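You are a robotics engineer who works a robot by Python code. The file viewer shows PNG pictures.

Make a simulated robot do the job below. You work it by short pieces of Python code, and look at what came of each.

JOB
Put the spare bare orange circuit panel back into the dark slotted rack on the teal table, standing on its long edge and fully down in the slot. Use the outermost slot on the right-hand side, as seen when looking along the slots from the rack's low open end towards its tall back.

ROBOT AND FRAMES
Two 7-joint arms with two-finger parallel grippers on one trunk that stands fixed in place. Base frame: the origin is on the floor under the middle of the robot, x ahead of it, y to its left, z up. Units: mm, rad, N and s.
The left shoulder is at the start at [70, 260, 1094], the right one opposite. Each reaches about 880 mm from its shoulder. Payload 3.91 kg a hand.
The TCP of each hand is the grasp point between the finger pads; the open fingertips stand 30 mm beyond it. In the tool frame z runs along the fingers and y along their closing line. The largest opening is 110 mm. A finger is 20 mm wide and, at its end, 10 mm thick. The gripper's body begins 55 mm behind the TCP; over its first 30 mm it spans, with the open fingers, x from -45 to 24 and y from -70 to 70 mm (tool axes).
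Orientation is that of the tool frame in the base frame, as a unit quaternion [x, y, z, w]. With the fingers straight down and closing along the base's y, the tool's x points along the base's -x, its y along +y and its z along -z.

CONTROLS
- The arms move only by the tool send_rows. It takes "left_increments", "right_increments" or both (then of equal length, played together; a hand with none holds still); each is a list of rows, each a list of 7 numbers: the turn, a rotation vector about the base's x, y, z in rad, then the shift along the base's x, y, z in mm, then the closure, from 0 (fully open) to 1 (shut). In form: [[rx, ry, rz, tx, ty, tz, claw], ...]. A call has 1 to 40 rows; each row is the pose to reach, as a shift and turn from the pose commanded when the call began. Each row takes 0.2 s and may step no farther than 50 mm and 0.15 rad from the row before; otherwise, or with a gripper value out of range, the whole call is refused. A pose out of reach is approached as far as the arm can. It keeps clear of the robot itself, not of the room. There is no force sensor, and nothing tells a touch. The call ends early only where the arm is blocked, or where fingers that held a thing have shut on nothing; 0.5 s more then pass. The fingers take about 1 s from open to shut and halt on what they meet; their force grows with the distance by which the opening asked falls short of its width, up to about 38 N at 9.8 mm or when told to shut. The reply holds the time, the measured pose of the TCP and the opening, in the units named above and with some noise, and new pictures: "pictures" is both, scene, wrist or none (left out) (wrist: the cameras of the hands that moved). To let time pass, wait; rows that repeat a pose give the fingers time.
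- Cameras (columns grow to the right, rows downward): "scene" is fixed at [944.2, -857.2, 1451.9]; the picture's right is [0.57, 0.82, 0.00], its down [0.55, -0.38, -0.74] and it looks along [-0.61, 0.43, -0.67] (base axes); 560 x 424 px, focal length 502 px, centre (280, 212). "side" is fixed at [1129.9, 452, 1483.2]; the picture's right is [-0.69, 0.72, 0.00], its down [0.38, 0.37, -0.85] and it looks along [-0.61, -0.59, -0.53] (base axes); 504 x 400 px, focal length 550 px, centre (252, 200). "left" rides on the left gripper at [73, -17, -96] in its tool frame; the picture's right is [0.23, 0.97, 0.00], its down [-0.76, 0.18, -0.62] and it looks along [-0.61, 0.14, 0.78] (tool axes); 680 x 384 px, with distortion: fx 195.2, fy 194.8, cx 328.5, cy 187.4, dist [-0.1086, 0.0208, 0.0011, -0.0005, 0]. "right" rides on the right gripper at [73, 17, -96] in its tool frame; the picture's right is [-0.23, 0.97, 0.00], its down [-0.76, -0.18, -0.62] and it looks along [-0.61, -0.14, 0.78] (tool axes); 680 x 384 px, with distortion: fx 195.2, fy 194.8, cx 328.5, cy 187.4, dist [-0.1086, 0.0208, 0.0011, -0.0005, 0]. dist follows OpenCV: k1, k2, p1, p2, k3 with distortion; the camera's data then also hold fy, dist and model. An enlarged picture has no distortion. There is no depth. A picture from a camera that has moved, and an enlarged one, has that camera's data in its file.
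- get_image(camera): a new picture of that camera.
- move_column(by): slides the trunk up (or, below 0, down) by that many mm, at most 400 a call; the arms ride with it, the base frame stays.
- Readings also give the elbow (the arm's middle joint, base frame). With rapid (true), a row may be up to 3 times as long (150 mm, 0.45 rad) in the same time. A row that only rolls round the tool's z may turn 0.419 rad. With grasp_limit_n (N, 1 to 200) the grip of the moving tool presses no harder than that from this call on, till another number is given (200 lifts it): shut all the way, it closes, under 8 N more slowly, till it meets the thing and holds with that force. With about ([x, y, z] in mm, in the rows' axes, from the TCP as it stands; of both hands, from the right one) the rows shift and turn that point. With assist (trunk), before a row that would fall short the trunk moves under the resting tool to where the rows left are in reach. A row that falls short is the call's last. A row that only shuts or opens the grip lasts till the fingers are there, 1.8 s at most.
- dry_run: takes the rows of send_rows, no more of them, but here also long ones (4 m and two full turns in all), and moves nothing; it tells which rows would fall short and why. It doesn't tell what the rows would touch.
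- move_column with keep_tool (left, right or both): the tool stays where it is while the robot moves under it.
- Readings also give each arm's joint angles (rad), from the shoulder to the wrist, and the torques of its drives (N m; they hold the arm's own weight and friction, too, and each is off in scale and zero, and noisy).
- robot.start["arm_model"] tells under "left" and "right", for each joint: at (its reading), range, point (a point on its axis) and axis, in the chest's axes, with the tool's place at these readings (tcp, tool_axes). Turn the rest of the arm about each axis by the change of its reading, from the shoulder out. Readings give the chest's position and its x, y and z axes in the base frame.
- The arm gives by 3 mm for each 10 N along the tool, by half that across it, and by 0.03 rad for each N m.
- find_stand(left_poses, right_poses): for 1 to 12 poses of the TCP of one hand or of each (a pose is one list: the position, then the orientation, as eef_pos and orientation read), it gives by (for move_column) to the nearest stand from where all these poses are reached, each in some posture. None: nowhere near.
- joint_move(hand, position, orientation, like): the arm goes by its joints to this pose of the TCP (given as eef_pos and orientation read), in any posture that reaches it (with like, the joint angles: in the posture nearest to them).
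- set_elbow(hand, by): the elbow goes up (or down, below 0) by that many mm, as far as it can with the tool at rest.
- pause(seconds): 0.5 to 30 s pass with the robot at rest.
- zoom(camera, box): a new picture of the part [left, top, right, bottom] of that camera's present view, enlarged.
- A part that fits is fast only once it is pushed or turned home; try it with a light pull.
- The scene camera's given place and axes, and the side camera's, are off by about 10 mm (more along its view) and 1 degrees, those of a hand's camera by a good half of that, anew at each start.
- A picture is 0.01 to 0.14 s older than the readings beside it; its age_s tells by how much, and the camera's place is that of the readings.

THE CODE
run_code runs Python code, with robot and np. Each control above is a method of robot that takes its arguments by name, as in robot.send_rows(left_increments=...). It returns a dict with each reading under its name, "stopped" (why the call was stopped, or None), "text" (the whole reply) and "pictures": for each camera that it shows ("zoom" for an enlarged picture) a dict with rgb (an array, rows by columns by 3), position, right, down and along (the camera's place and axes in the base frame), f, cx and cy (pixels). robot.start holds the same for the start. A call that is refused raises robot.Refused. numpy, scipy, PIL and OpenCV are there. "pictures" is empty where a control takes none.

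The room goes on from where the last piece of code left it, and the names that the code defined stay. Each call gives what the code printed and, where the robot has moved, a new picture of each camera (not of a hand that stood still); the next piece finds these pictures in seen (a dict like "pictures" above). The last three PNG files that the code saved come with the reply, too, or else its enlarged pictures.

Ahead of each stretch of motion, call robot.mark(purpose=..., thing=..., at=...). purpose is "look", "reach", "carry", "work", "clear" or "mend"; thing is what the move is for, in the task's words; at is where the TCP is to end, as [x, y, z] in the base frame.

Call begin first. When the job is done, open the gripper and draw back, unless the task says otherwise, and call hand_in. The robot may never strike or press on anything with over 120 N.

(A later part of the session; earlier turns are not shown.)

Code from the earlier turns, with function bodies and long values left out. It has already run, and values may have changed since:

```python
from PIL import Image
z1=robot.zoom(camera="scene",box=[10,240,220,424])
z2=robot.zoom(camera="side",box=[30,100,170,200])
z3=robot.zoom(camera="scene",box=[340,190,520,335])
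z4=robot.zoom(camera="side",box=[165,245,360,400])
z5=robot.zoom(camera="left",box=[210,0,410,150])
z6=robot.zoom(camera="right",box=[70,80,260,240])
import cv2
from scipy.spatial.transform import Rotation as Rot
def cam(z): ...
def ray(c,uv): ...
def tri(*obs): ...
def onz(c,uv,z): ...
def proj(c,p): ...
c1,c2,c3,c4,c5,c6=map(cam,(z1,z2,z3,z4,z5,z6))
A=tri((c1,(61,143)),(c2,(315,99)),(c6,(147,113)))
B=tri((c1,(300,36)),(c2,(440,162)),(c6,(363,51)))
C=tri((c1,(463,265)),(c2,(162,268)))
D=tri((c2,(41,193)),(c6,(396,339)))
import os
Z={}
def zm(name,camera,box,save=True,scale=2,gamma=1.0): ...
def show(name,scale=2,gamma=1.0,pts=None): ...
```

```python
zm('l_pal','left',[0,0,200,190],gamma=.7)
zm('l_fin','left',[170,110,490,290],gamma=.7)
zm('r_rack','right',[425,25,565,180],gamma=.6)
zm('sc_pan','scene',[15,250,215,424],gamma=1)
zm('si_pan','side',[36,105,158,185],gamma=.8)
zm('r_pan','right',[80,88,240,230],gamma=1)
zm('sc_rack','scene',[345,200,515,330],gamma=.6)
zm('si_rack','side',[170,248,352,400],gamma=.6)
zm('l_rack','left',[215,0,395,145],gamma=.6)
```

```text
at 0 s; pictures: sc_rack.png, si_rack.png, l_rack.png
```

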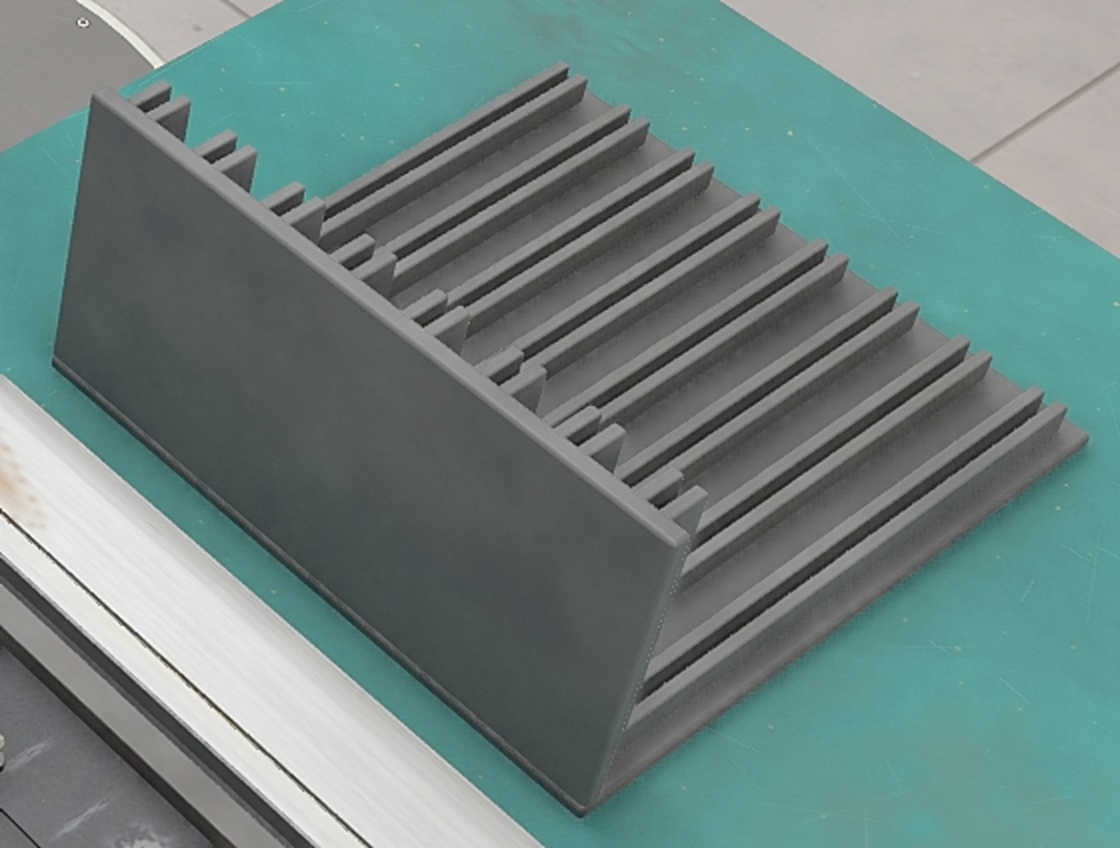

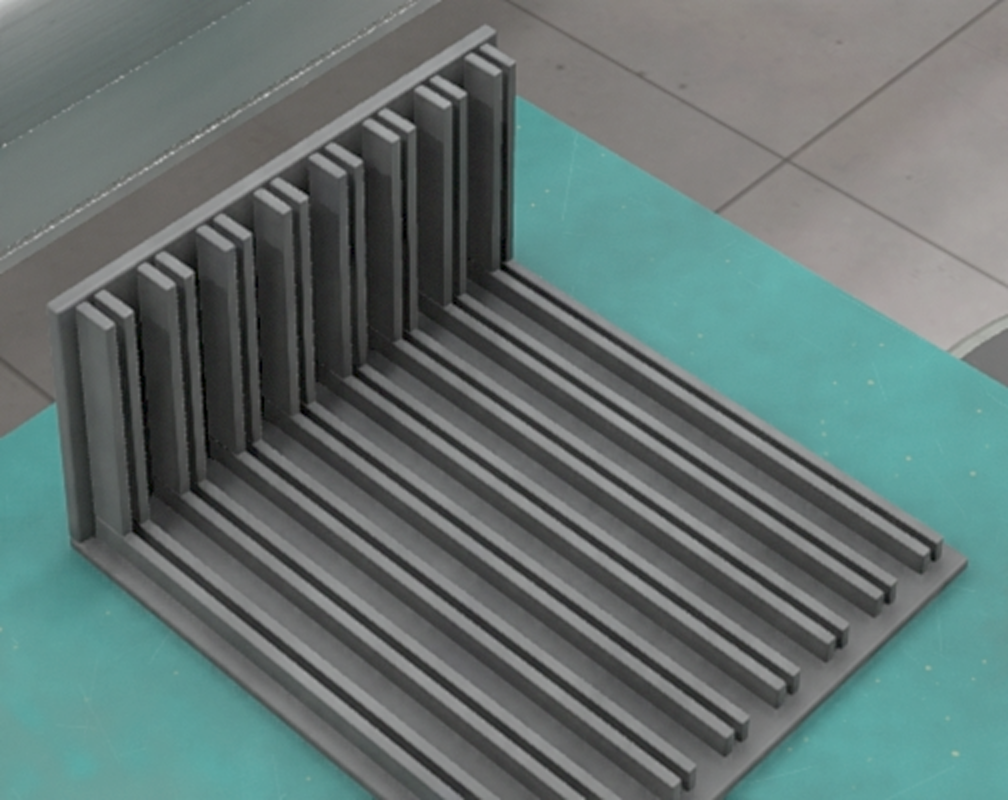

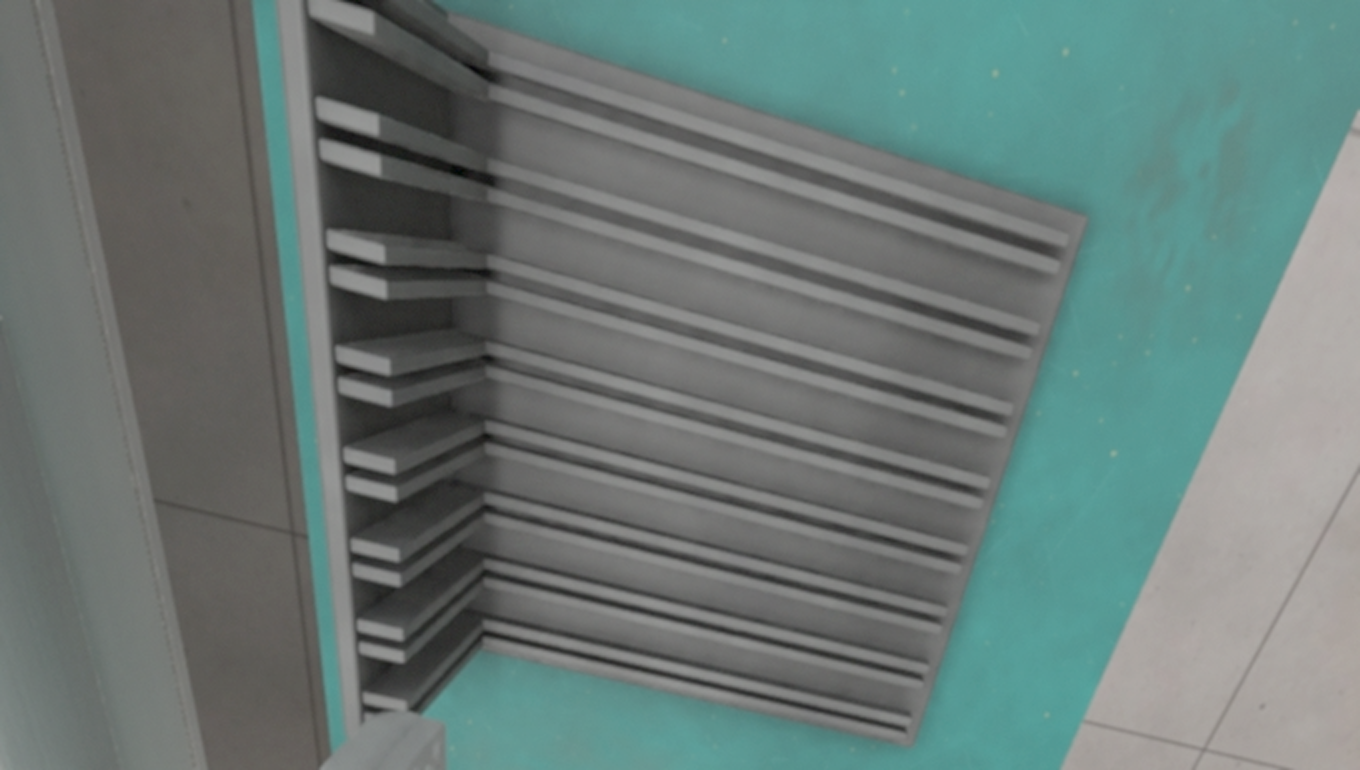

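View /workdir/runs/start0/l_pal.png

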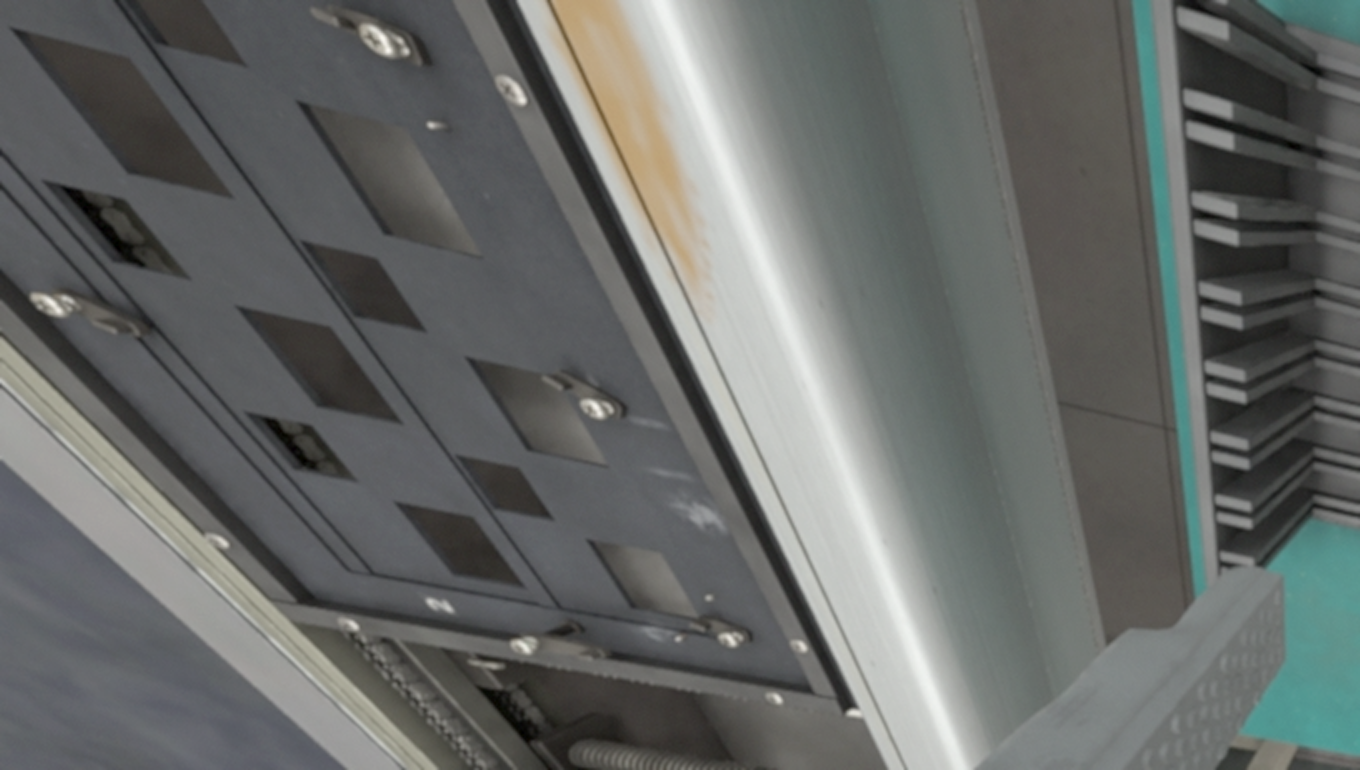

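View /workdir/runs/start0/l_fin.png

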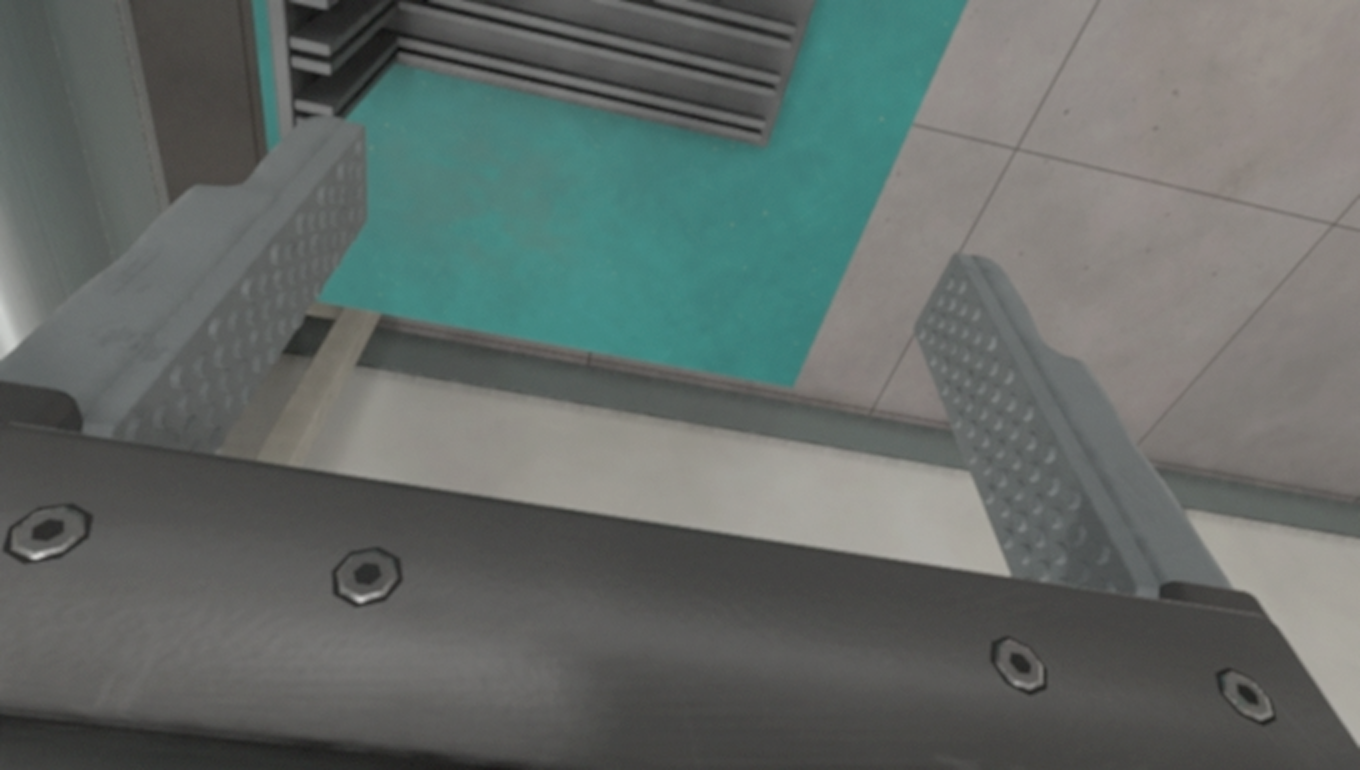

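View /workdir/runs/start0/r_rack.png

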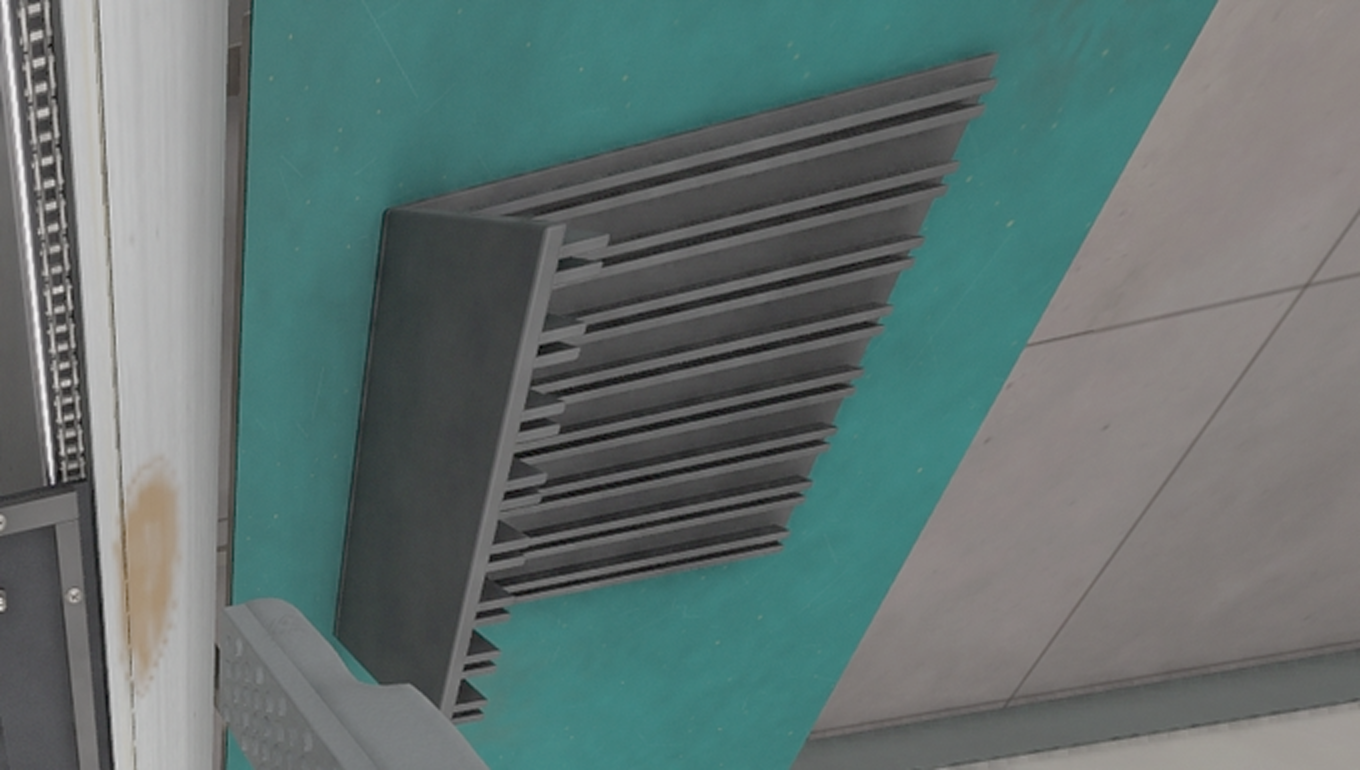

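View /workdir/runs/start0/sc_pan.png

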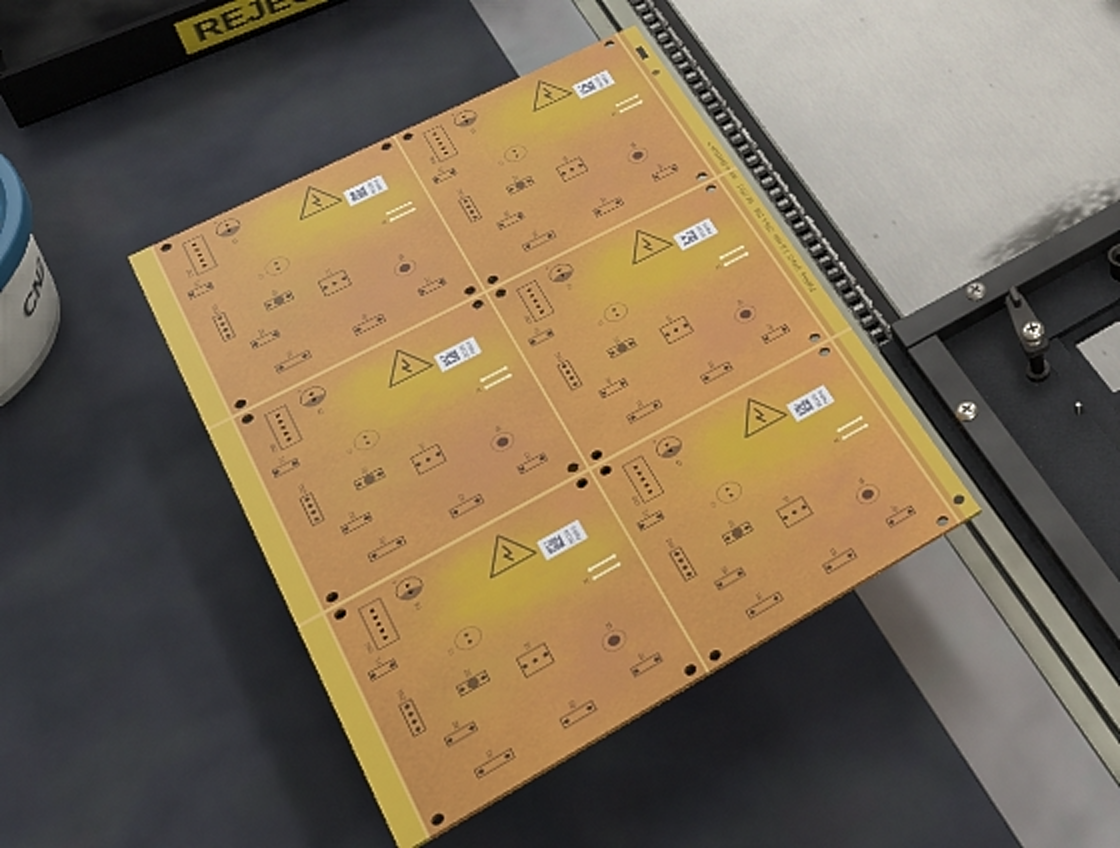

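View /workdir/runs/start0/si_pan.png

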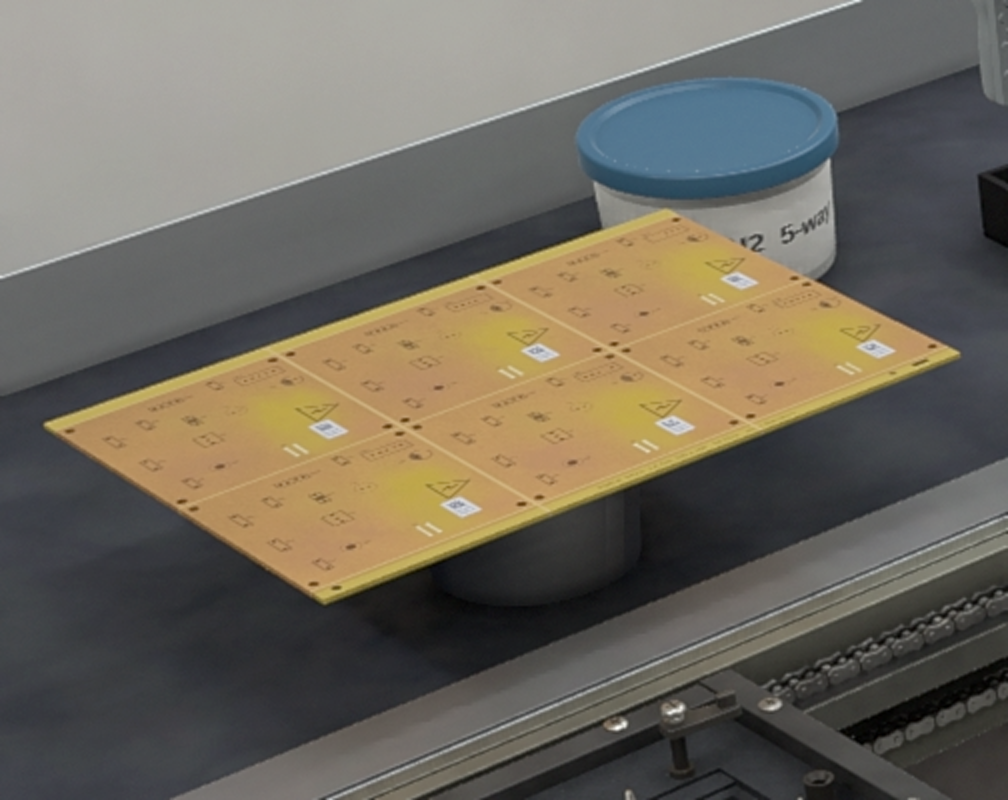

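View /workdir/runs/start0/r_pan.png

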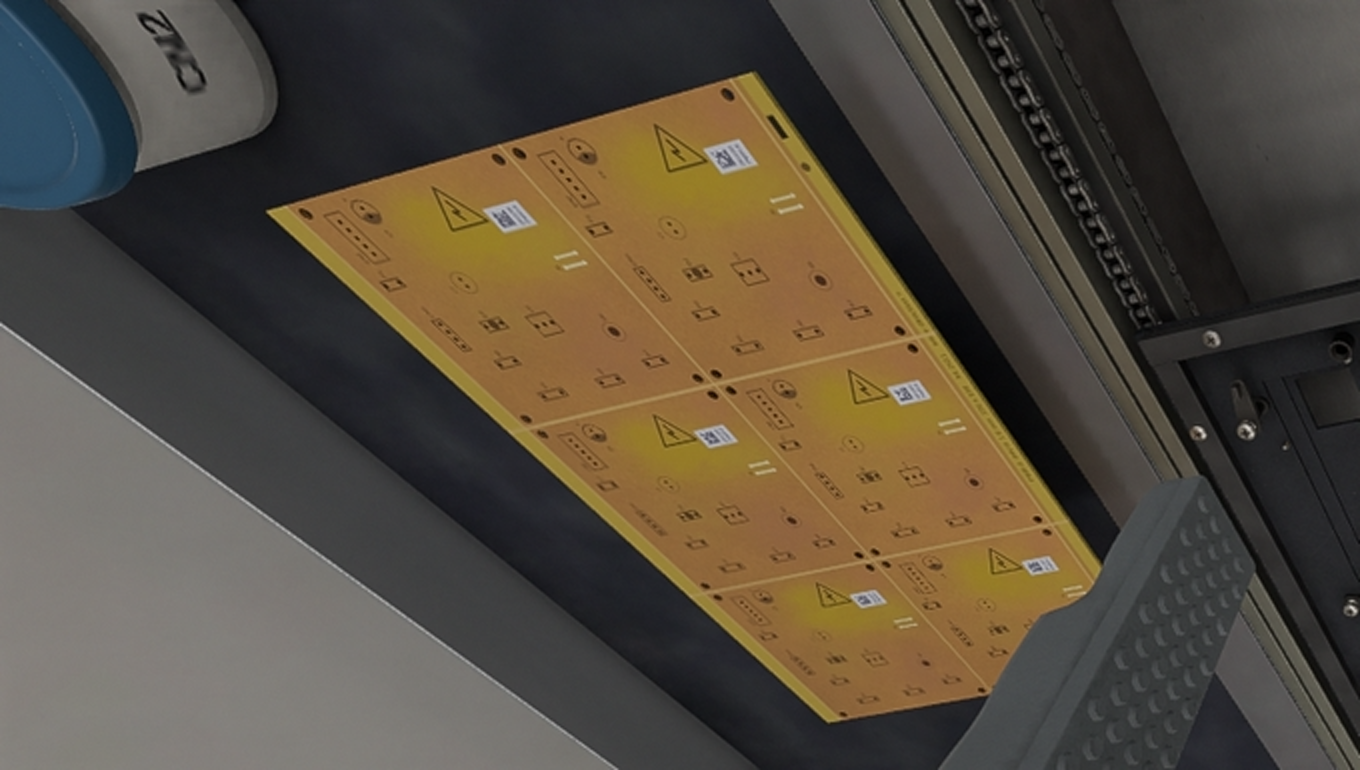

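```python
zm('r_fin','right',[160,125,500,305],gamma=.7)
for i in range(5):
    r=robot.get_image(camera='right')
    print(r['text'][:400]) if i==0 else None
    print(r.get('right_eef_pos'),r.get('right_orientation'),r['pictures']['right']['position'],r['pictures']['right']['along']*1000)
for k,c in Z.items(): print(k,c['position'],c['along']*1000,c['f'],c['cx'],c['cy'])
```

```text
taken
None None [ 332.8 -469.6 1109.3] [ 607.3 -142.2 -781.6]
None None [ 332.8 -469.6 1109.3] [ 607.3 -142.2 -781.6]
None None [ 332.8 -469.6 1109.3] [ 607.3 -142.2 -781.6]
None None [ 332.8 -469.6 1109.3] [ 607.3 -142.2 -781.6]
None None [ 332.8 -469.6 1109.3] [ 607.3 -142.2 -781.6]
sc_rh [ 944.2 -857.2 1451.9] [-608.4  425.3 -670. ] 1936.6 376.4 547.3
sc_lh [ 944.2 -857.2 1451.9] [-608.4  425.3 -670. ] 2130.2 -627.2 729.3
si_rh [1129.9  452.  1483.2] [-611.1 -590.2 -527.4] 2442.2 572.0 711.1
si_lh [1129.9  452.  1483.2] [-611.1 -590.2 -527.4] 2093.3 116.8 228.6
sc_pal [ 944.2 -857.2 1451.9] [-608.4  425.3 -670. ] 1082.1 226.2 -32.6
si_pal [1129.9  452.  1483.2] [-611.1 -590.2 -527.4] 1457.6 641.9 127.1
r_pal [ 332.8 -469.6 1109.3] [ 607.3 -142.2 -781.6] 477.4 375.7 225.6
l_pal [ 453.4  -77.8 1078.8] [ 607.   143.4 -781.7] 339.5 780.5 380.2
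l_fin [ 453.4  -77.8 1078.8] [ 607.   143.4 -781.7] 374.5 335.7 165.2
r_rack [ 332.8 -469.6 1109.3] [ 607.3 -142.2 -781.6] 410.8 -55.3 401.0
sc_pan [ 944.2 -857.2 1451.9] [-608.4  425.3 -670. ] 1224.3 682.1 -92.6
si_pan [1129.9  452.  1483.2] [-611.1 -590.2 -527.4] 2270.0 892.3 427.2
r_pan [ 332.8 -469.6 1109.3] [ 607.3 -142.2 -781.6] 453.6 781.3 271.1
sc_rack [ 944.2 -857.2 1451.9] [-608.4  425.3 -670. ] 1638.6 -209.2 39.1
si_rack [1129.9  452.  1483.2] [-611.1 -590.2 -527.4] 1446.0 228.3 -126.3
l_rack [ 453.4  -77.8 1078.8] [ 607.   143.4 -781.7] 436.6 400.9 480.5
r_fin [ 332.8 -469.6 1109.3] [ 607.3 -142.2 -781.6] 347.1 335.8 136.1
at 0 s; pictures: r_fin.png
```

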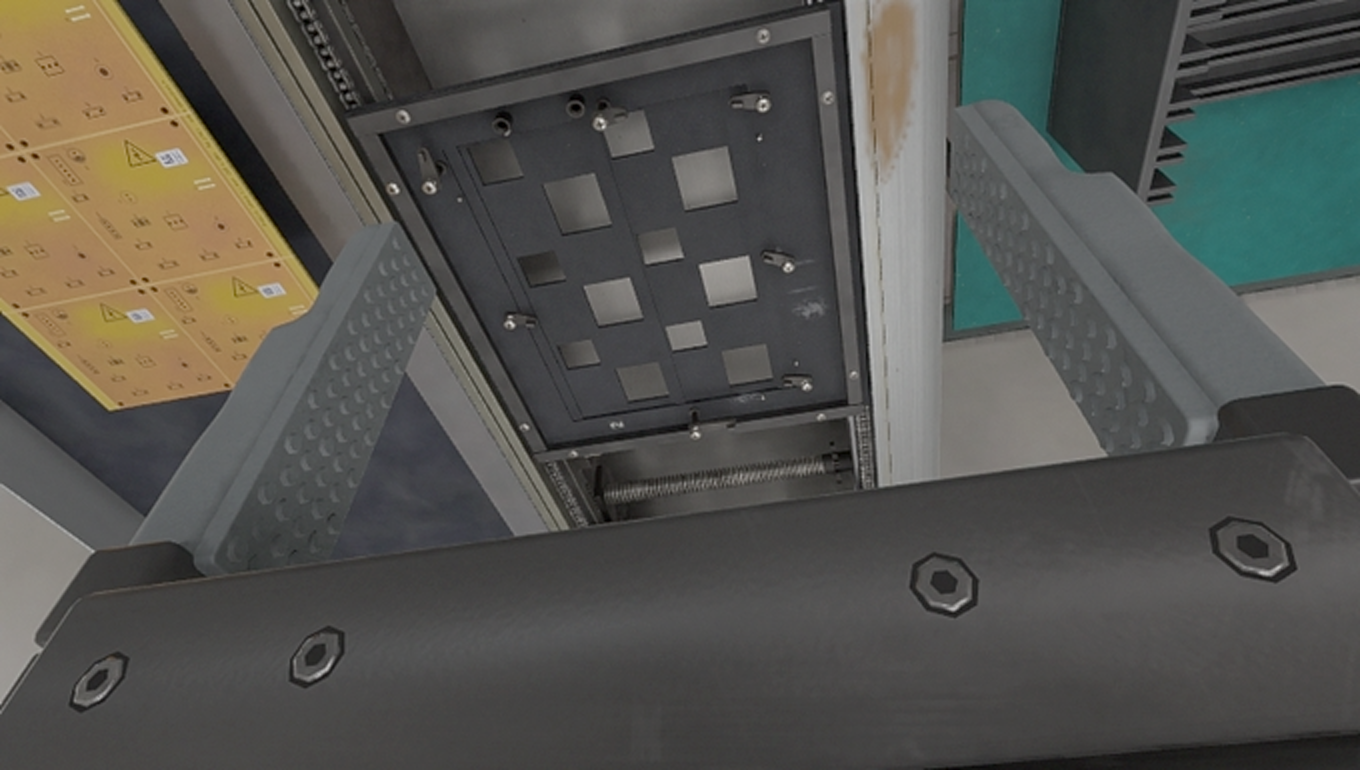

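```python
from scipy.optimize import least_squares
S=robot.start
print(S['right_orientation'],S['left_orientation'])
def ortho(M):
    U,_,V=np.linalg.svd(M);return U@V
def camR(c): return ortho(np.c_[c['right'],c['down'],c['along']])
MR={'right':ortho(np.array([[-0.2277,0.9738,0],[-0.7611,-0.1779,-0.6238],[-0.6073,-0.1422,0.7816]]).T),
    'left':ortho(np.array([[0.2277,0.9738,0],[-0.7611,0.1779,-0.6238],[-0.6073,0.1422,0.7816]]).T)}
MP={'right':np.array([73,17,-96.]),'left':np.array([73,-17,-96.])}
EP={}  # epoch -> (R,p) of hand
def add_epoch(name,hand,rd,c):
    R=camR(c)@MR[hand].T
    p=(np.array(rd[hand+'_eef_pos'])+(c['position']-R@MP[hand]))/2
    EP[name]=(R,p)
add_epoch('R0','right',S,Z['r_pal']);add_epoch('L0','left',S,Z['l_pal'])
for k,c in Z.items():
    if c['camera']=='right': c['ep']='R0'
    if c['camera']=='left': c['ep']='L0'
OBS=[]
def ob(pt,sig=1.5,**kw):
    for k,uv in kw.items(): OBS.append((pt,k,np.array(uv,float)/2,sig/2))
ob('s1',sc_pal=(500,141),si_pal=(881,304),r_pal=(877,126))
ob('s2',sc_pal=(611,171),si_pal=(851,366),r_pal=(966,211),l_pal=(512,91))
ob('s3',sc_pal=(989,521),si_pal=(427,584),r_pal=(1002,592),l_pal=(799,646))
ob('s4',sc_pal=(1019,637),si_pal=(303,597),r_pal=(957,650),l_pal=(774,698))
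ob('s5',sc_pal=(109,355),si_pal=(633,157),r_pal=(381,237))
ob('s6',sc_pal=(101,461),si_pal=(534,170),r_pal=(368,336))
ob('s7',si_pal=(122,345),r_pal=(549,664),l_pal=(217,541))
ob('s8',si_pal=(69,401),r_pal=(616,701),l_pal=(349,624))
ob('k1',2.5,sc_pal=(160,391),si_pal=(571,161),r_pal=(418,334))
ob('k2',2.5,sc_pal=(357,243),si_pal=(724,226),r_pal=(653,245))
ob('k3',2.5,sc_pal=(543,199),si_pal=(811,331),r_pal=(877,220),l_pal=(376,38))
ob('k4',2.5,sc_pal=(721,372),si_pal=(604,435),r_pal=(912,442),l_pal=(593,407))
ob('k5',2.5,sc_pal=(932,577),si_pal=(372,552),r_pal=(937,606),l_pal=(729,638))
ob('k6',2.5,sc_pal=(793,722),si_pal=(221,454),r_pal=(784,674),l_pal=(522,645))
ob('k7',2.5,sc_pal=(332,641),si_pal=(360,280),r_pal=(528,521),l_pal=(47,303))
ob('A',sc_pan=(129,256),si_pan=(668,209),r_pan=(267,211))
ob('B',sc_pan=(635,26),si_pan=(960,353),r_pan=(755,72))
ob('C',sc_pan=(981,511),si_pan=(325,600))
ob('D',si_pan=(44,424),r_pan=(830,722))
ob('X1',sc_pan=(485,292),si_pan=(612,347),r_pan=(714,384))
ob('X2',sc_pan=(589,469),si_pan=(402,427),r_pan=(873,559))
def obl(kind,img,lst,j0=0,sig=2):
    for j,uv in enumerate(lst): ob((kind,j+j0),sig,**{img:uv})
obl('E','sc_rack',[(564,65),(582,78),(625,107),(644,120),(689,151),(708,165),(755,196),(775,210),(822,242),(843,256),(891,289),(913,304),(963,338),(986,353),(1037,389),(1061,405)])
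obl('E','si_rack',[(938,541),(924,553),(891,583),(877,596),(843,627),(829,640),(795,674),(779,687),(743,721),(727,735),(690,769),(674,784)])
obl('E','l_rack',[(1067,241),(1058,268),(1038,329),(1030,353),(1012,410),(1004,432),(988,484),(981,503),(966,550),(960,568),(946,612),(941,628),(928,668),(923,683),(910,720),(906,734)])
obl('E','r_rack',[(995,85),(983,110),(957,167),(946,189),(922,241),(912,262),(891,309),(882,329),(862,372),(853,390),(835,431),(827,446),(810,484),(803,498),(788,533),(781,546)])
obl('V','sc_rack',[(166,84),(186,100),(231,133),(252,149),(299,185),(320,201)]);obl('V','sc_rack',[(678,472),(702,489)],14)
obl('V','si_rack',[(511,63),(497,71),(462,94),(447,104),(411,127),(395,137),(358,162),(341,172),(303,197),(285,209),(247,234),(229,246),(188,273),(170,284),(128,312),(109,324)])
obl('V','l_rack',[(374,22),(379,123),(382,164),(386,252),(388,287),(391,365),(392,395),(395,464),(397,492),(399,553),(401,578),(403,632),(404,655)],1)
obl('V','r_rack',[(608,240),(602,270),(584,330),(578,355),(563,408),(558,431)])
# finger corners ('F',epoch,sx,sy,halfwidth) tool signs
W=54.93
ob(('F','R0',-1,1,W),2.5,sc_rh=(820,593),si_rh=(583,738),r_pal=(1136,347))
ob(('F','R0',1,1,W),2.5,sc_rh=(766,551),r_pal=(1142,225))
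ob(('F','R0',-1,-1,W),2.5,sc_rh=(363,786),si_rh=(303,616),r_pal=(429,480))
ob(('F','R0',1,-1,W),2.5,si_rh=(364,597),r_pal=(375,381))
ob(('F','L0',-1,1,W),2.5,sc_lh=(664,635),si_lh=(638,734),l_fin=(915,329))
ob(('F','L0',1,1,W),2.5,sc_lh=(591,600),l_fin=(957,253))
ob(('F','L0',-1,-1,W),2.5,sc_lh=(347,797),si_lh=(259,536),l_fin=(367,218))
ob(('F','L0',1,-1,W),2.5,l_fin=(364,126))
# body screws ('G',epoch,sx,sy,outer)
ob(('G','R0',-1,-1,1),sc_rh=(422,376),si_rh=(251,286));ob(('G','R0',-1,-1,0),sc_rh=(518,341))
ob(('G','R0',-1,1,1),sc_rh=(832,227),si_rh=(490,375));ob(('G','R0',-1,1,0),si_rh=(434,353))
ob(('G','L0',-1,-1,1),sc_lh=(560,400),si_lh=(252,211));ob(('G','L0',-1,-1,0),sc_lh=(624,370))
ob(('G','L0',-1,1,1),si_lh=(580,362));ob(('G','L0',-1,1,0),si_lh=(502,327))
for (sy,o),a,b in zip([(-1,1),(-1,0),(1,0),(1,1)],[(48,532),(367,575),(1019,664),(1246,695)],[(98,681),(316,656),(944,583),(1253,547)]):
    ob(('G','L0',1,sy,o),l_fin=a);ob(('G','R0',1,sy,o),r_fin=b)
PAR={};PRI={}
for k in ('scene','side'): PAR['c'+k]=np.zeros(6);PRI['c'+k]=(np.zeros(6),np.array([.015]*3+[8,8,15]))
for k in ('left','right'): PAR['c'+k]=np.zeros(6);PRI['c'+k]=(np.zeros(6),np.array([.009]*3+[5,5,8]))
PAR['fin']=np.array([10,30,0.]);PRI['fin']=(PAR['fin'].copy(),np.array([.5,.5,.3]))
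PAR['scr']=np.array([20,30,45,-62.])
PAR['rack']=np.array([410,30,600,0,30,9,250,110.]) # x,y,z of rib0 top open end; yaw; pitch; rib spacing; dist to V front; V height
def handpose(P,ep):
    R,p=EP[ep];d=P['e'+ep];return Rot.from_rotvec(d[:3]).as_matrix()@R,p+d[3:]
def campose(P,c):
    k=c['camera']
    if k in MR:
        R,p=handpose(P,c['ep']);p=p+R@MP[k];R=R@MR[k]
    else: R,p=camR(c),c['position']
    d=P['c'+k];return R@Rot.from_rotvec(d[:3]).as_matrix(),p+R@d[3:]
def rackpt(P,u,v,w):
    r=P['rack'];c,s=np.cos(r[3]),np.sin(r[3])
    return r[:3]+np.array([c*u-s*v,s*u+c*v,w])
def point(P,pt):
    if isinstance(pt,str): return P['p'+pt]
    if pt[0] in 'EV':
        r=P['rack'];u=(pt[1]//2)*r[4]+(pt[1]%2)*r[5]
        return rackpt(P,u,0,0) if pt[0]=='E' else rackpt(P,u,-r[6],r[7])
    R,p=handpose(P,pt[1])
    if pt[0]=='F': f=P['fin'];return p+R@np.array([pt[2]*f[0],pt[3]*(pt[4]+f[2]),f[1]])
    if pt[0]=='G': s=P['scr'];return p+R@np.array([pt[2]*s[0],pt[3]*s[1+pt[4]],s[3]])
    if pt[0]=='T': return p+R@P['t'+pt[2]]
def solve(verbose=True):
    for e in EP:
        if 'e'+e not in PAR: PAR['e'+e]=np.zeros(6);PRI['e'+e]=(np.zeros(6),np.array([.0015]*3+[.7]*3))
    for pt in set(o[0] for o in OBS if isinstance(o[0],str)):
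        if 'p'+pt not in PAR: PAR['p'+pt]=tri(*[(Z[o[1]],o[2]) for o in OBS if o[0]==pt])[0]
    keys=list(PAR);ix=np.cumsum([0]+[len(PAR[k]) for k in keys])
    un=lambda x:{k:x[ix[i]:ix[i+1]] for i,k in enumerate(keys)}
    imgs=set(o[1] for o in OBS);pts=set(o[0] for o in OBS)
    def res(x):
        P=un(x);cp={k:campose(P,Z[k]) for k in imgs};pp={k:point(P,k) for k in pts};out=[]
        for pt,k,uv,s in OBS:
            R,p=cp[k];v=R.T@(pp[pt]-p);c=Z[k]
            out+= [(c['cx']+c['f']*v[0]/v[2]-uv[0])/s,(c['cy']+c['f']*v[1]/v[2]-uv[1])/s]
        for k,(m,s) in PRI.items(): out+=list((P[k]-m)/s)
        return np.array(out)
    r=least_squares(res,np.concatenate([PAR[k] for k in keys]),x_scale='jac',max_nfev=12)
    PAR.update({k:v.copy() for k,v in un(r.x).items()})
    global SD
    SD=un(np.sqrt(np.diag(np.linalg.pinv(r.jac.T@r.jac))))
    e=r.fun[:2*len(OBS)].reshape(-1,2)
    print('rms',np.sqrt((e**2).mean()))
    for o,ee in zip(OBS,e):
        if np.abs(ee).max()>2.5: print('out',o[0],o[1],ee)
    if verbose:
        with np.printoptions(precision=4):
            for k in sorted(keys): print(k,PAR[k],SD[k].round(3))
import time;t=time.time();solve();print(time.time()-t)
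```

```text
[0.0, 1.0, 0.0, 0.0] [0.0, 1.0, 0.0, 0.0]
rms 0.39680476452446894
cleft [ 0.0094 -0.0078 -0.0045  2.4698 -0.4568  1.243 ] [0.002 0.001 0.001 0.143 0.37  0.538]
cright [ 0.0079  0.0085 -0.0012 -0.9755 -5.8334  3.491 ] [0.001 0.001 0.001 0.146 0.369 0.531]
cscene [ 0.0119  0.0294  0.0145  7.6484  6.5771 15.565 ] [0.001 0.001 0.001 1.291 1.283 1.956]
cside [ 0.0002  0.003  -0.0003 -4.4785 -0.9328 15.6059] [0.001 0.001 0.001 1.568 1.428 2.477]
eL0 [-0.0002  0.0001 -0.0001 -0.2352 -0.4119 -0.3316] [0.001 0.001 0.001 0.584 0.664 0.558]
eR0 [ 0.0007 -0.0009  0.0002  0.1942  0.4162  0.4035] [0.001 0.001 0.001 0.586 0.664 0.559]
fin [ 9.7115 29.9097  0.9064] [0.13  0.496 0.159]
pA [ 332.472  -862.5074  828.3817] [1.053 1.448 1.151]
pB [ 332.9064 -694.9154  827.9495] [0.883 1.119 1.053]
pC [ 567.2357 -695.5849  827.3462] [0.91  1.113 1.062]
pD [ 567.7961 -862.8087  828.0498] [1.066 1.613 1.231]
pX1 [ 410.879  -779.2491  828.7048] [0.935 1.256 1.084]
pX2 [ 489.2002 -779.3754  828.0593] [0.933 1.245 1.081]
pk1 [ 491.1038 -637.0069  782.1619] [1.    1.154 1.302]
pk2 [ 475.736  -537.6102  781.4686] [0.933 1.018 1.273]
pk3 [ 491.3101 -455.9481  767.8771] [0.775 0.9   1.082]
pk4 [ 600.1705 -455.9101  767.5158] [0.877 0.93  1.117]
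pk5 [ 710.0528 -455.8387  767.1323] [0.991 0.983 1.149]
pk6 [ 725.8965 -539.7864  781.9977] [1.028 1.056 1.142]
pk7 [ 605.7035 -638.8001  767.5109] [0.968 1.156 1.149]
ps1 [ 455.7692 -450.7123  768.165 ] [0.729 0.779 1.042]
ps2 [ 495.7637 -422.8331  766.9894] [0.675 0.739 0.955]
ps3 [ 706.3967 -422.499   767.2821] [0.868 0.827 0.996]
ps4 [ 744.5902 -449.0463  768.2194] [0.925 0.873 1.011]
ps5 [ 455.5261 -639.5726  768.4036] [0.852 1.038 1.117]
ps6 [ 494.9408 -665.489   767.0616] [0.88  1.082 1.127]
ps7 [ 707.2602 -665.6277  767.23  ] [1.034 1.297 1.181]
ps8 [ 744.5779 -639.4772  768.3426] [1.064 1.265 1.181]
rack [416.7471  23.3864 616.2957  -0.0018  29.9339   8.9739 229.8154 110.678 ] [0.801 0.944 1.163 0.002 0.073 0.149 0.546 0.472]
scr [ 23.2383  25.2279  45.9652 -63.9536] [0.201 0.101 0.155 0.562]
0.7133147716522217
at 0 s; pictures: none, as the robot has not moved
```

```python
def cc(name):
    c=dict(Z[name]) if isinstance(name,str) else dict(name);R,p=campose(PAR,c)
    c.update(position=p,right=R[:,0],down=R[:,1],along=R[:,2]);return c
def T(**kw): return tri(*[(cc(k),np.array(uv)/2) for k,uv in kw.items()])
def onp(name,uv,ax,val):
    o,d=ray(cc(name),np.array(uv)/2);return o+d*(val-o[ax])/d[ax]
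R0,p0=handpose(PAR,'R0');print(p0)
print('rail corner',onp('sc_rh',(380,433),0,p0[0]+22.5)-p0,onp('si_rh',(520,419),0,p0[0]+22.5)-p0,onp('sc_rh',(378,335),0,p0[0]+22.5)-p0,onp('sc_rh',(380,200),0,p0[0]+21)-p0)
print('pallet corners',T(sc_pal=(36,386),r_pal=(303,240),si_pal=(607,135)),T(sc_pal=(553,105),r_pal=(968,91),si_pal=(937,331)))
print('rack base corner',T(si_rack=(968,561),l_rack=(1088,217),r_rack=(997,54)),T(sc_rack=(1088,436),l_rack=(913,744)))
print('rack back top',T(si_rack=(487,26),sc_rack=(93,94),r_rack=(546,224)),T(si_rack=(496,32),sc_rack=(106,87),r_rack=(564,224)))
print('V rib root',onp('l_rack',(317,108),2,727),onp('l_rack',(328,238),2,727),onp('l_rack',(345,452),2,727))
print('V rib width',onp('l_rack',(378,113),2,727),onp('l_rack',(380,134),2,727),onp('l_rack',(381,154),2,727),onp('l_rack',(383,175),2,727))
for z in (750,760,770): print('stand',onp('si_pan',(535,605),2,z),onp('si_pan',(640,550),2,z),onp('si_pan',(432,565),2,z))
zm('si_conv','side',[120,85,330,235],gamma=.6)
zm('sc_conv','scene',[0,130,320,340],gamma=.6)
zm('si_stand','side',[70,135,130,180],gamma=.5)
```

```text
[ 406.09 -486.59 1013.7 ]
rail corner [ 22.5  -54.84  55.23] [22.5  55.07 55.3 ] [ 22.5  -53.99  74.75] [ 21.   -51.02  99.26]
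pallet corners (array([ 450.55, -668.91,  767.18]), array([0.68, 0.83, 0.37])) (array([ 451.18, -418.09,  766.36]), array([0.07, 0.27, 0.27]))
rack base corner (array([406.89,  31.72, 603.46]), array([0.46, 0.31, 0.25])) (array([644.62,  31.46, 603.48]), array([0.36, 0.36]))
rack back top (array([ 405.81, -230.47,  727.31]), array([0.34, 0.71, 0.59])) (array([ 406.68, -224.67,  727.96]), array([0.26, 0.09, 0.19]))
V rib root [ 446.79 -223.52  727.  ] [ 476.49 -223.31  727.  ] [ 535.85 -223.27  727.  ]
V rib width [ 443.88 -206.35  727.  ] [ 448.38 -206.07  727.  ] [ 452.81 -206.05  727.  ] [ 457.49 -205.76  727.  ]
stand [ 454.17 -777.87  750.  ] [ 407.69 -785.73  750.  ] [ 462.63 -827.02  750.  ]
stand [ 463.39 -761.1   760.  ] [ 417.55 -768.86  760.  ] [ 471.73 -809.57  760.  ]
stand [ 472.61 -744.33  770.  ] [ 427.41 -751.98  770.  ] [ 480.83 -792.12  770.  ]
at 0 s; pictures: si_conv.png, sc_conv.png, si_stand.png
```

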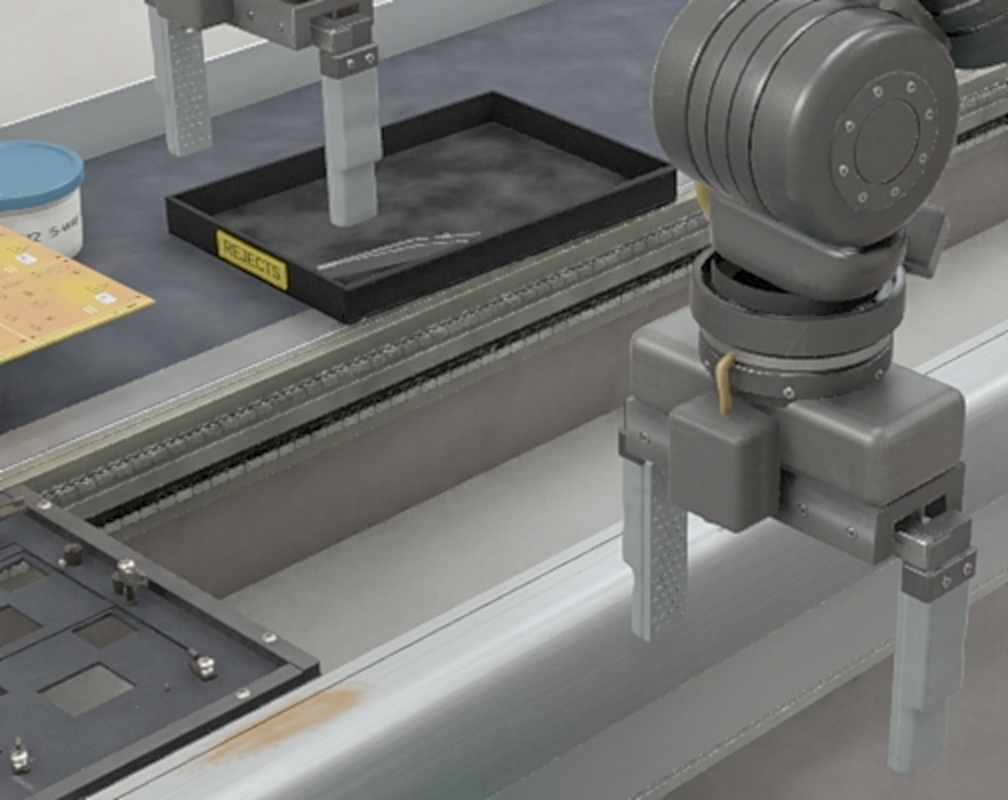

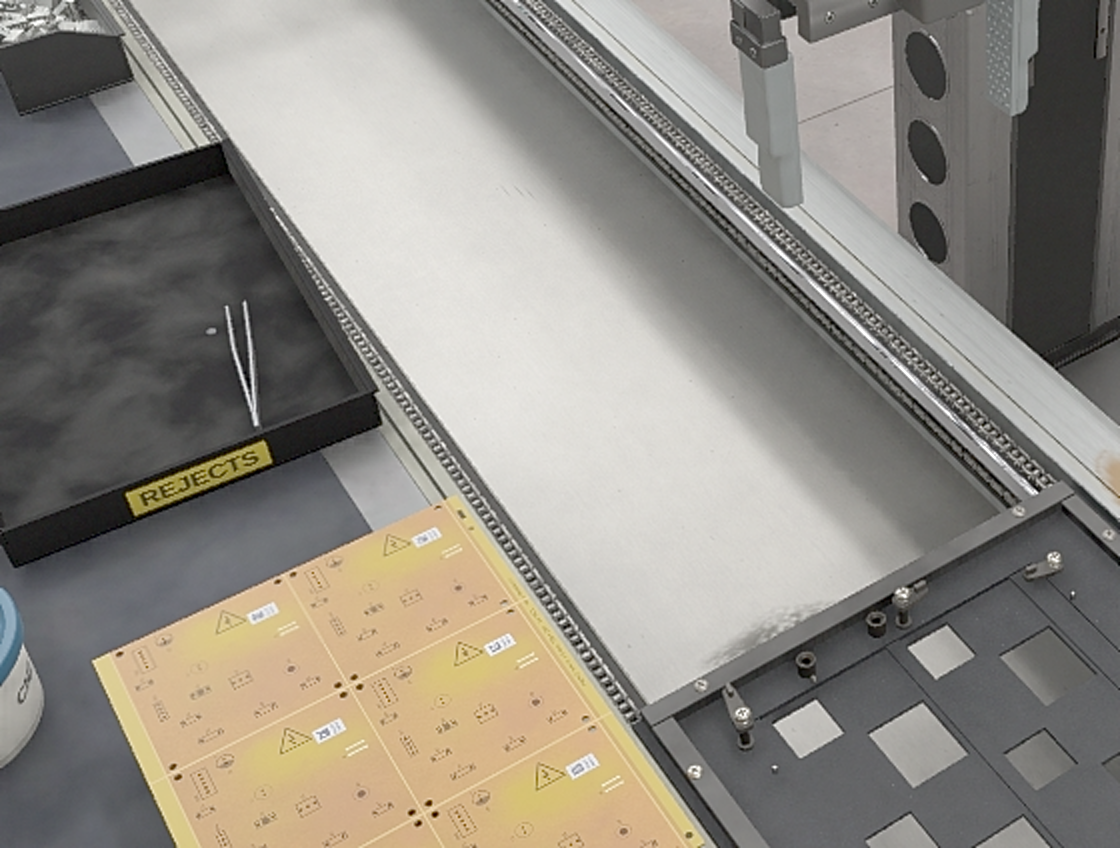

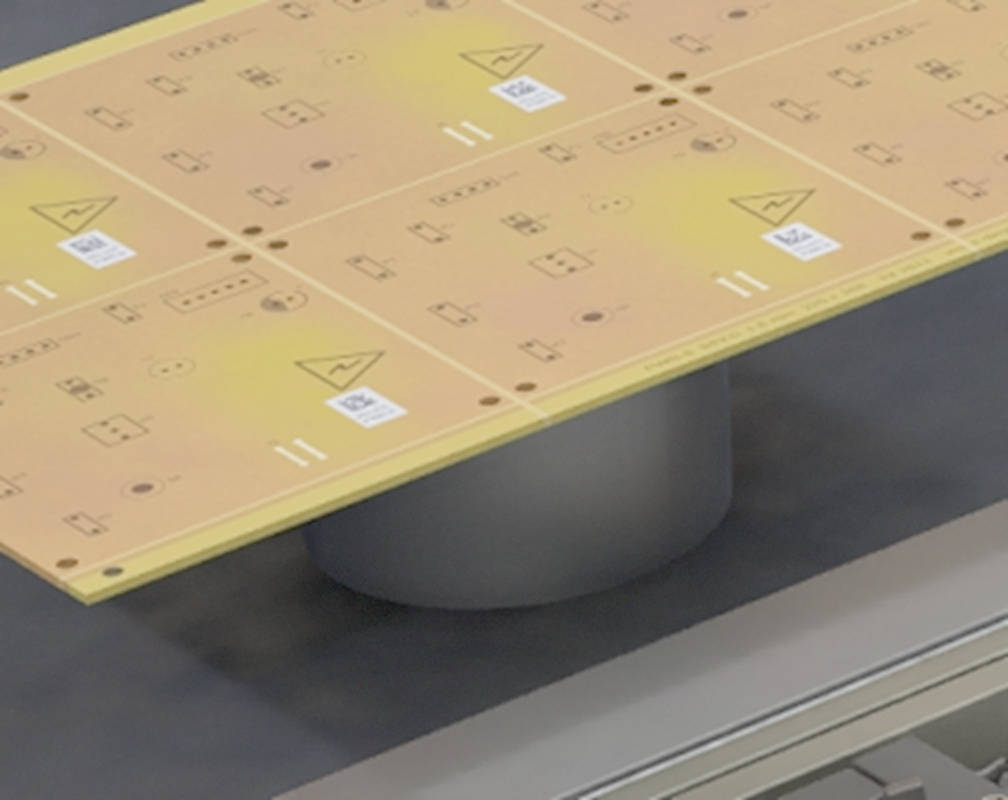

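```python
print('tray bottom',T(si_conv=(349,324),sc_conv=(381,426)),T(si_conv=(169,234),sc_conv=(15,567)))
print('tray top',T(si_conv=(346,291),sc_conv=(376,391)))
print('stain',T(sc_pal=(668,135),si_pal=(915,397),r_pal=(1055,170)))
# near rail line
for z in (755,760,765,770): print(z,onp('sc_pal',(900,398),2,z),onp('si_pal',(500,588),2,z),onp('r_pal',(1038,500),2,z), '|far',onp('sc_pal',(200,715),2,z),onp('si_pan',(700,645),2,z))
AM=S['arm_model']
def fk(hand,q,chest=np.array([0,0,1094.5])):
    m=AM[hand];R=np.eye(3);t=np.zeros(3);pts=[];axs=[]
    for i in range(7):
        a=np.array(m['axis'][i]);a=a/np.linalg.norm(a);p=np.array(m['point'][i])
        pts.append(R@p+t+chest);axs.append(R@a)
        Ri=Rot.from_rotvec(a*(q[i]-m['at'][i])).as_matrix()
        t=t+R@(p-Ri@p);R=R@Ri
    return R@ortho(np.array(m['tool_axes']).T),R@np.array(m['tcp'])+t+chest,np.array(pts),np.array(axs)
def ik(hand,R,p,q0,chest=np.array([0,0,1094.5]),w=.02):
    rg=np.array(AM[hand]['range'])
    def f(q):
        Rq,pq,_,_=fk(hand,q,chest)
        return np.r_[pq-p,300*Rot.from_matrix(Rq@R.T).as_rotvec(),w*(q-q0)]
    r=least_squares(f,np.clip(q0,rg[:,0]+1e-4,rg[:,1]-1e-4),bounds=(rg[:,0],rg[:,1]))
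    return r.x,np.linalg.norm(r.fun[:6])
Rdown=np.diag([-1.,1,-1])
Rx=lambda a:Rot.from_rotvec([a,0,0]).as_matrix()
Ry=lambda a:Rot.from_rotvec([0,a,0]).as_matrix()
Rz=lambda a:Rot.from_rotvec([0,0,a]).as_matrix()
q=np.array(S['right_joint angles'])
for s in np.linspace(0,1,7):
    p=p0+(np.array([440,-695,827])-p0)*s
    q,e=ik('right',Rx(-s*np.pi/2)@Rdown,p,q);print(s,q,round(e,2),fk('right',q)[2][3:6].ravel())
d=robot.dry_run(right_increments=[[-np.pi/2,0,0,30,-140,-180,.7],[-np.pi/2,0,0,30,-208,-186,.7]])
print(d['text'])
```

```text
tray bottom (array([ 196.64, -690.69,  766.25]), array([1.07, 1.07])) (array([ 187.98, -878.08,  766.34]), array([0.71, 0.71]))
tray top (array([ 198.55, -688.26,  790.91]), array([0.12, 0.12]))
stain (array([ 489.61, -387.99,  762.88]), array([1.84, 1.3 , 1.09]))
755 [ 643.72 -401.32  755.  ] [ 680.77 -414.16  755.  ] [ 658.9 -399.8  755. ] |far [ 595.48 -686.34  755.  ] [ 436.64 -707.7   755.  ]
760 [ 645.91 -404.58  760.  ] [ 683.84 -408.24  760.  ] [ 654.19 -400.81  760.  ] |far [ 598.02 -687.52  760.  ] [ 441.4  -699.74  760.  ]
765 [ 648.1  -407.85  765.  ] [ 686.91 -402.32  765.  ] [ 649.47 -401.82  765.  ] |far [ 600.57 -688.7   765.  ] [ 446.16 -691.78  765.  ]
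770 [ 650.3  -411.12  770.  ] [ 689.97 -396.4   770.  ] [ 644.76 -402.83  770.  ] |far [ 603.12 -689.87  770.  ] [ 450.92 -683.83  770.  ]
0.0 [-0.28  2.28  0.25  1.98 -1.17  0.57  2.3 ] 0.0 [ 168.96 -541.55 1329.17  378.15 -455.47 1269.04  406.07 -486.66 1203.7 ]
0.16666666666666666 [-0.4   2.35  0.22  2.03 -1.18  0.32  2.35] 0.0 [ 202.03 -524.09 1333.16  394.44 -436.42 1232.78  411.72 -472.22 1166.13]
0.3333333333333333 [-0.56  2.43  0.19  2.06 -1.2   0.07  2.46] 0.0 [ 248.33 -503.65 1324.6   413.36 -419.6  1181.48  417.37 -461.12 1116.05]
0.5 [-0.77  2.51  0.15  2.04 -1.24 -0.16  2.61] 0.0 [ 306.25 -478.06 1296.31  433.85 -406.9  1113.44  423.03 -456.49 1054.75]
0.6666666666666666 [-1.02  2.57  0.16  1.94 -1.38 -0.35  2.78] 0.0 [ 359.17 -461.9  1234.79  453.32 -402.49 1028.89  428.68 -461.02  984.29]
0.8333333333333333 [-1.15  2.57  0.11  1.83 -1.45 -0.47  2.84] 36.74 [ 373.96 -463.18 1196.37  457.09 -426.    980.74  424.65 -488.12  947.44]
1.0 [-1.15  2.53  0.03  1.77 -1.44 -0.59  2.8 ] 106.09 [ 364.92 -478.02 1192.16  450.87 -463.93  974.9   413.64 -525.37  945.58]
right hand would fall short: row 1, 2 (row 1: joint 2, 5 at its end (1 is at the shoulder); short by 89.0 mm and 0.628 rad; another posture of the arm reaches the last pose; with assist the robot looks for a place from which the rows are in reach)
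at 0 s; pictures: scene, side
```

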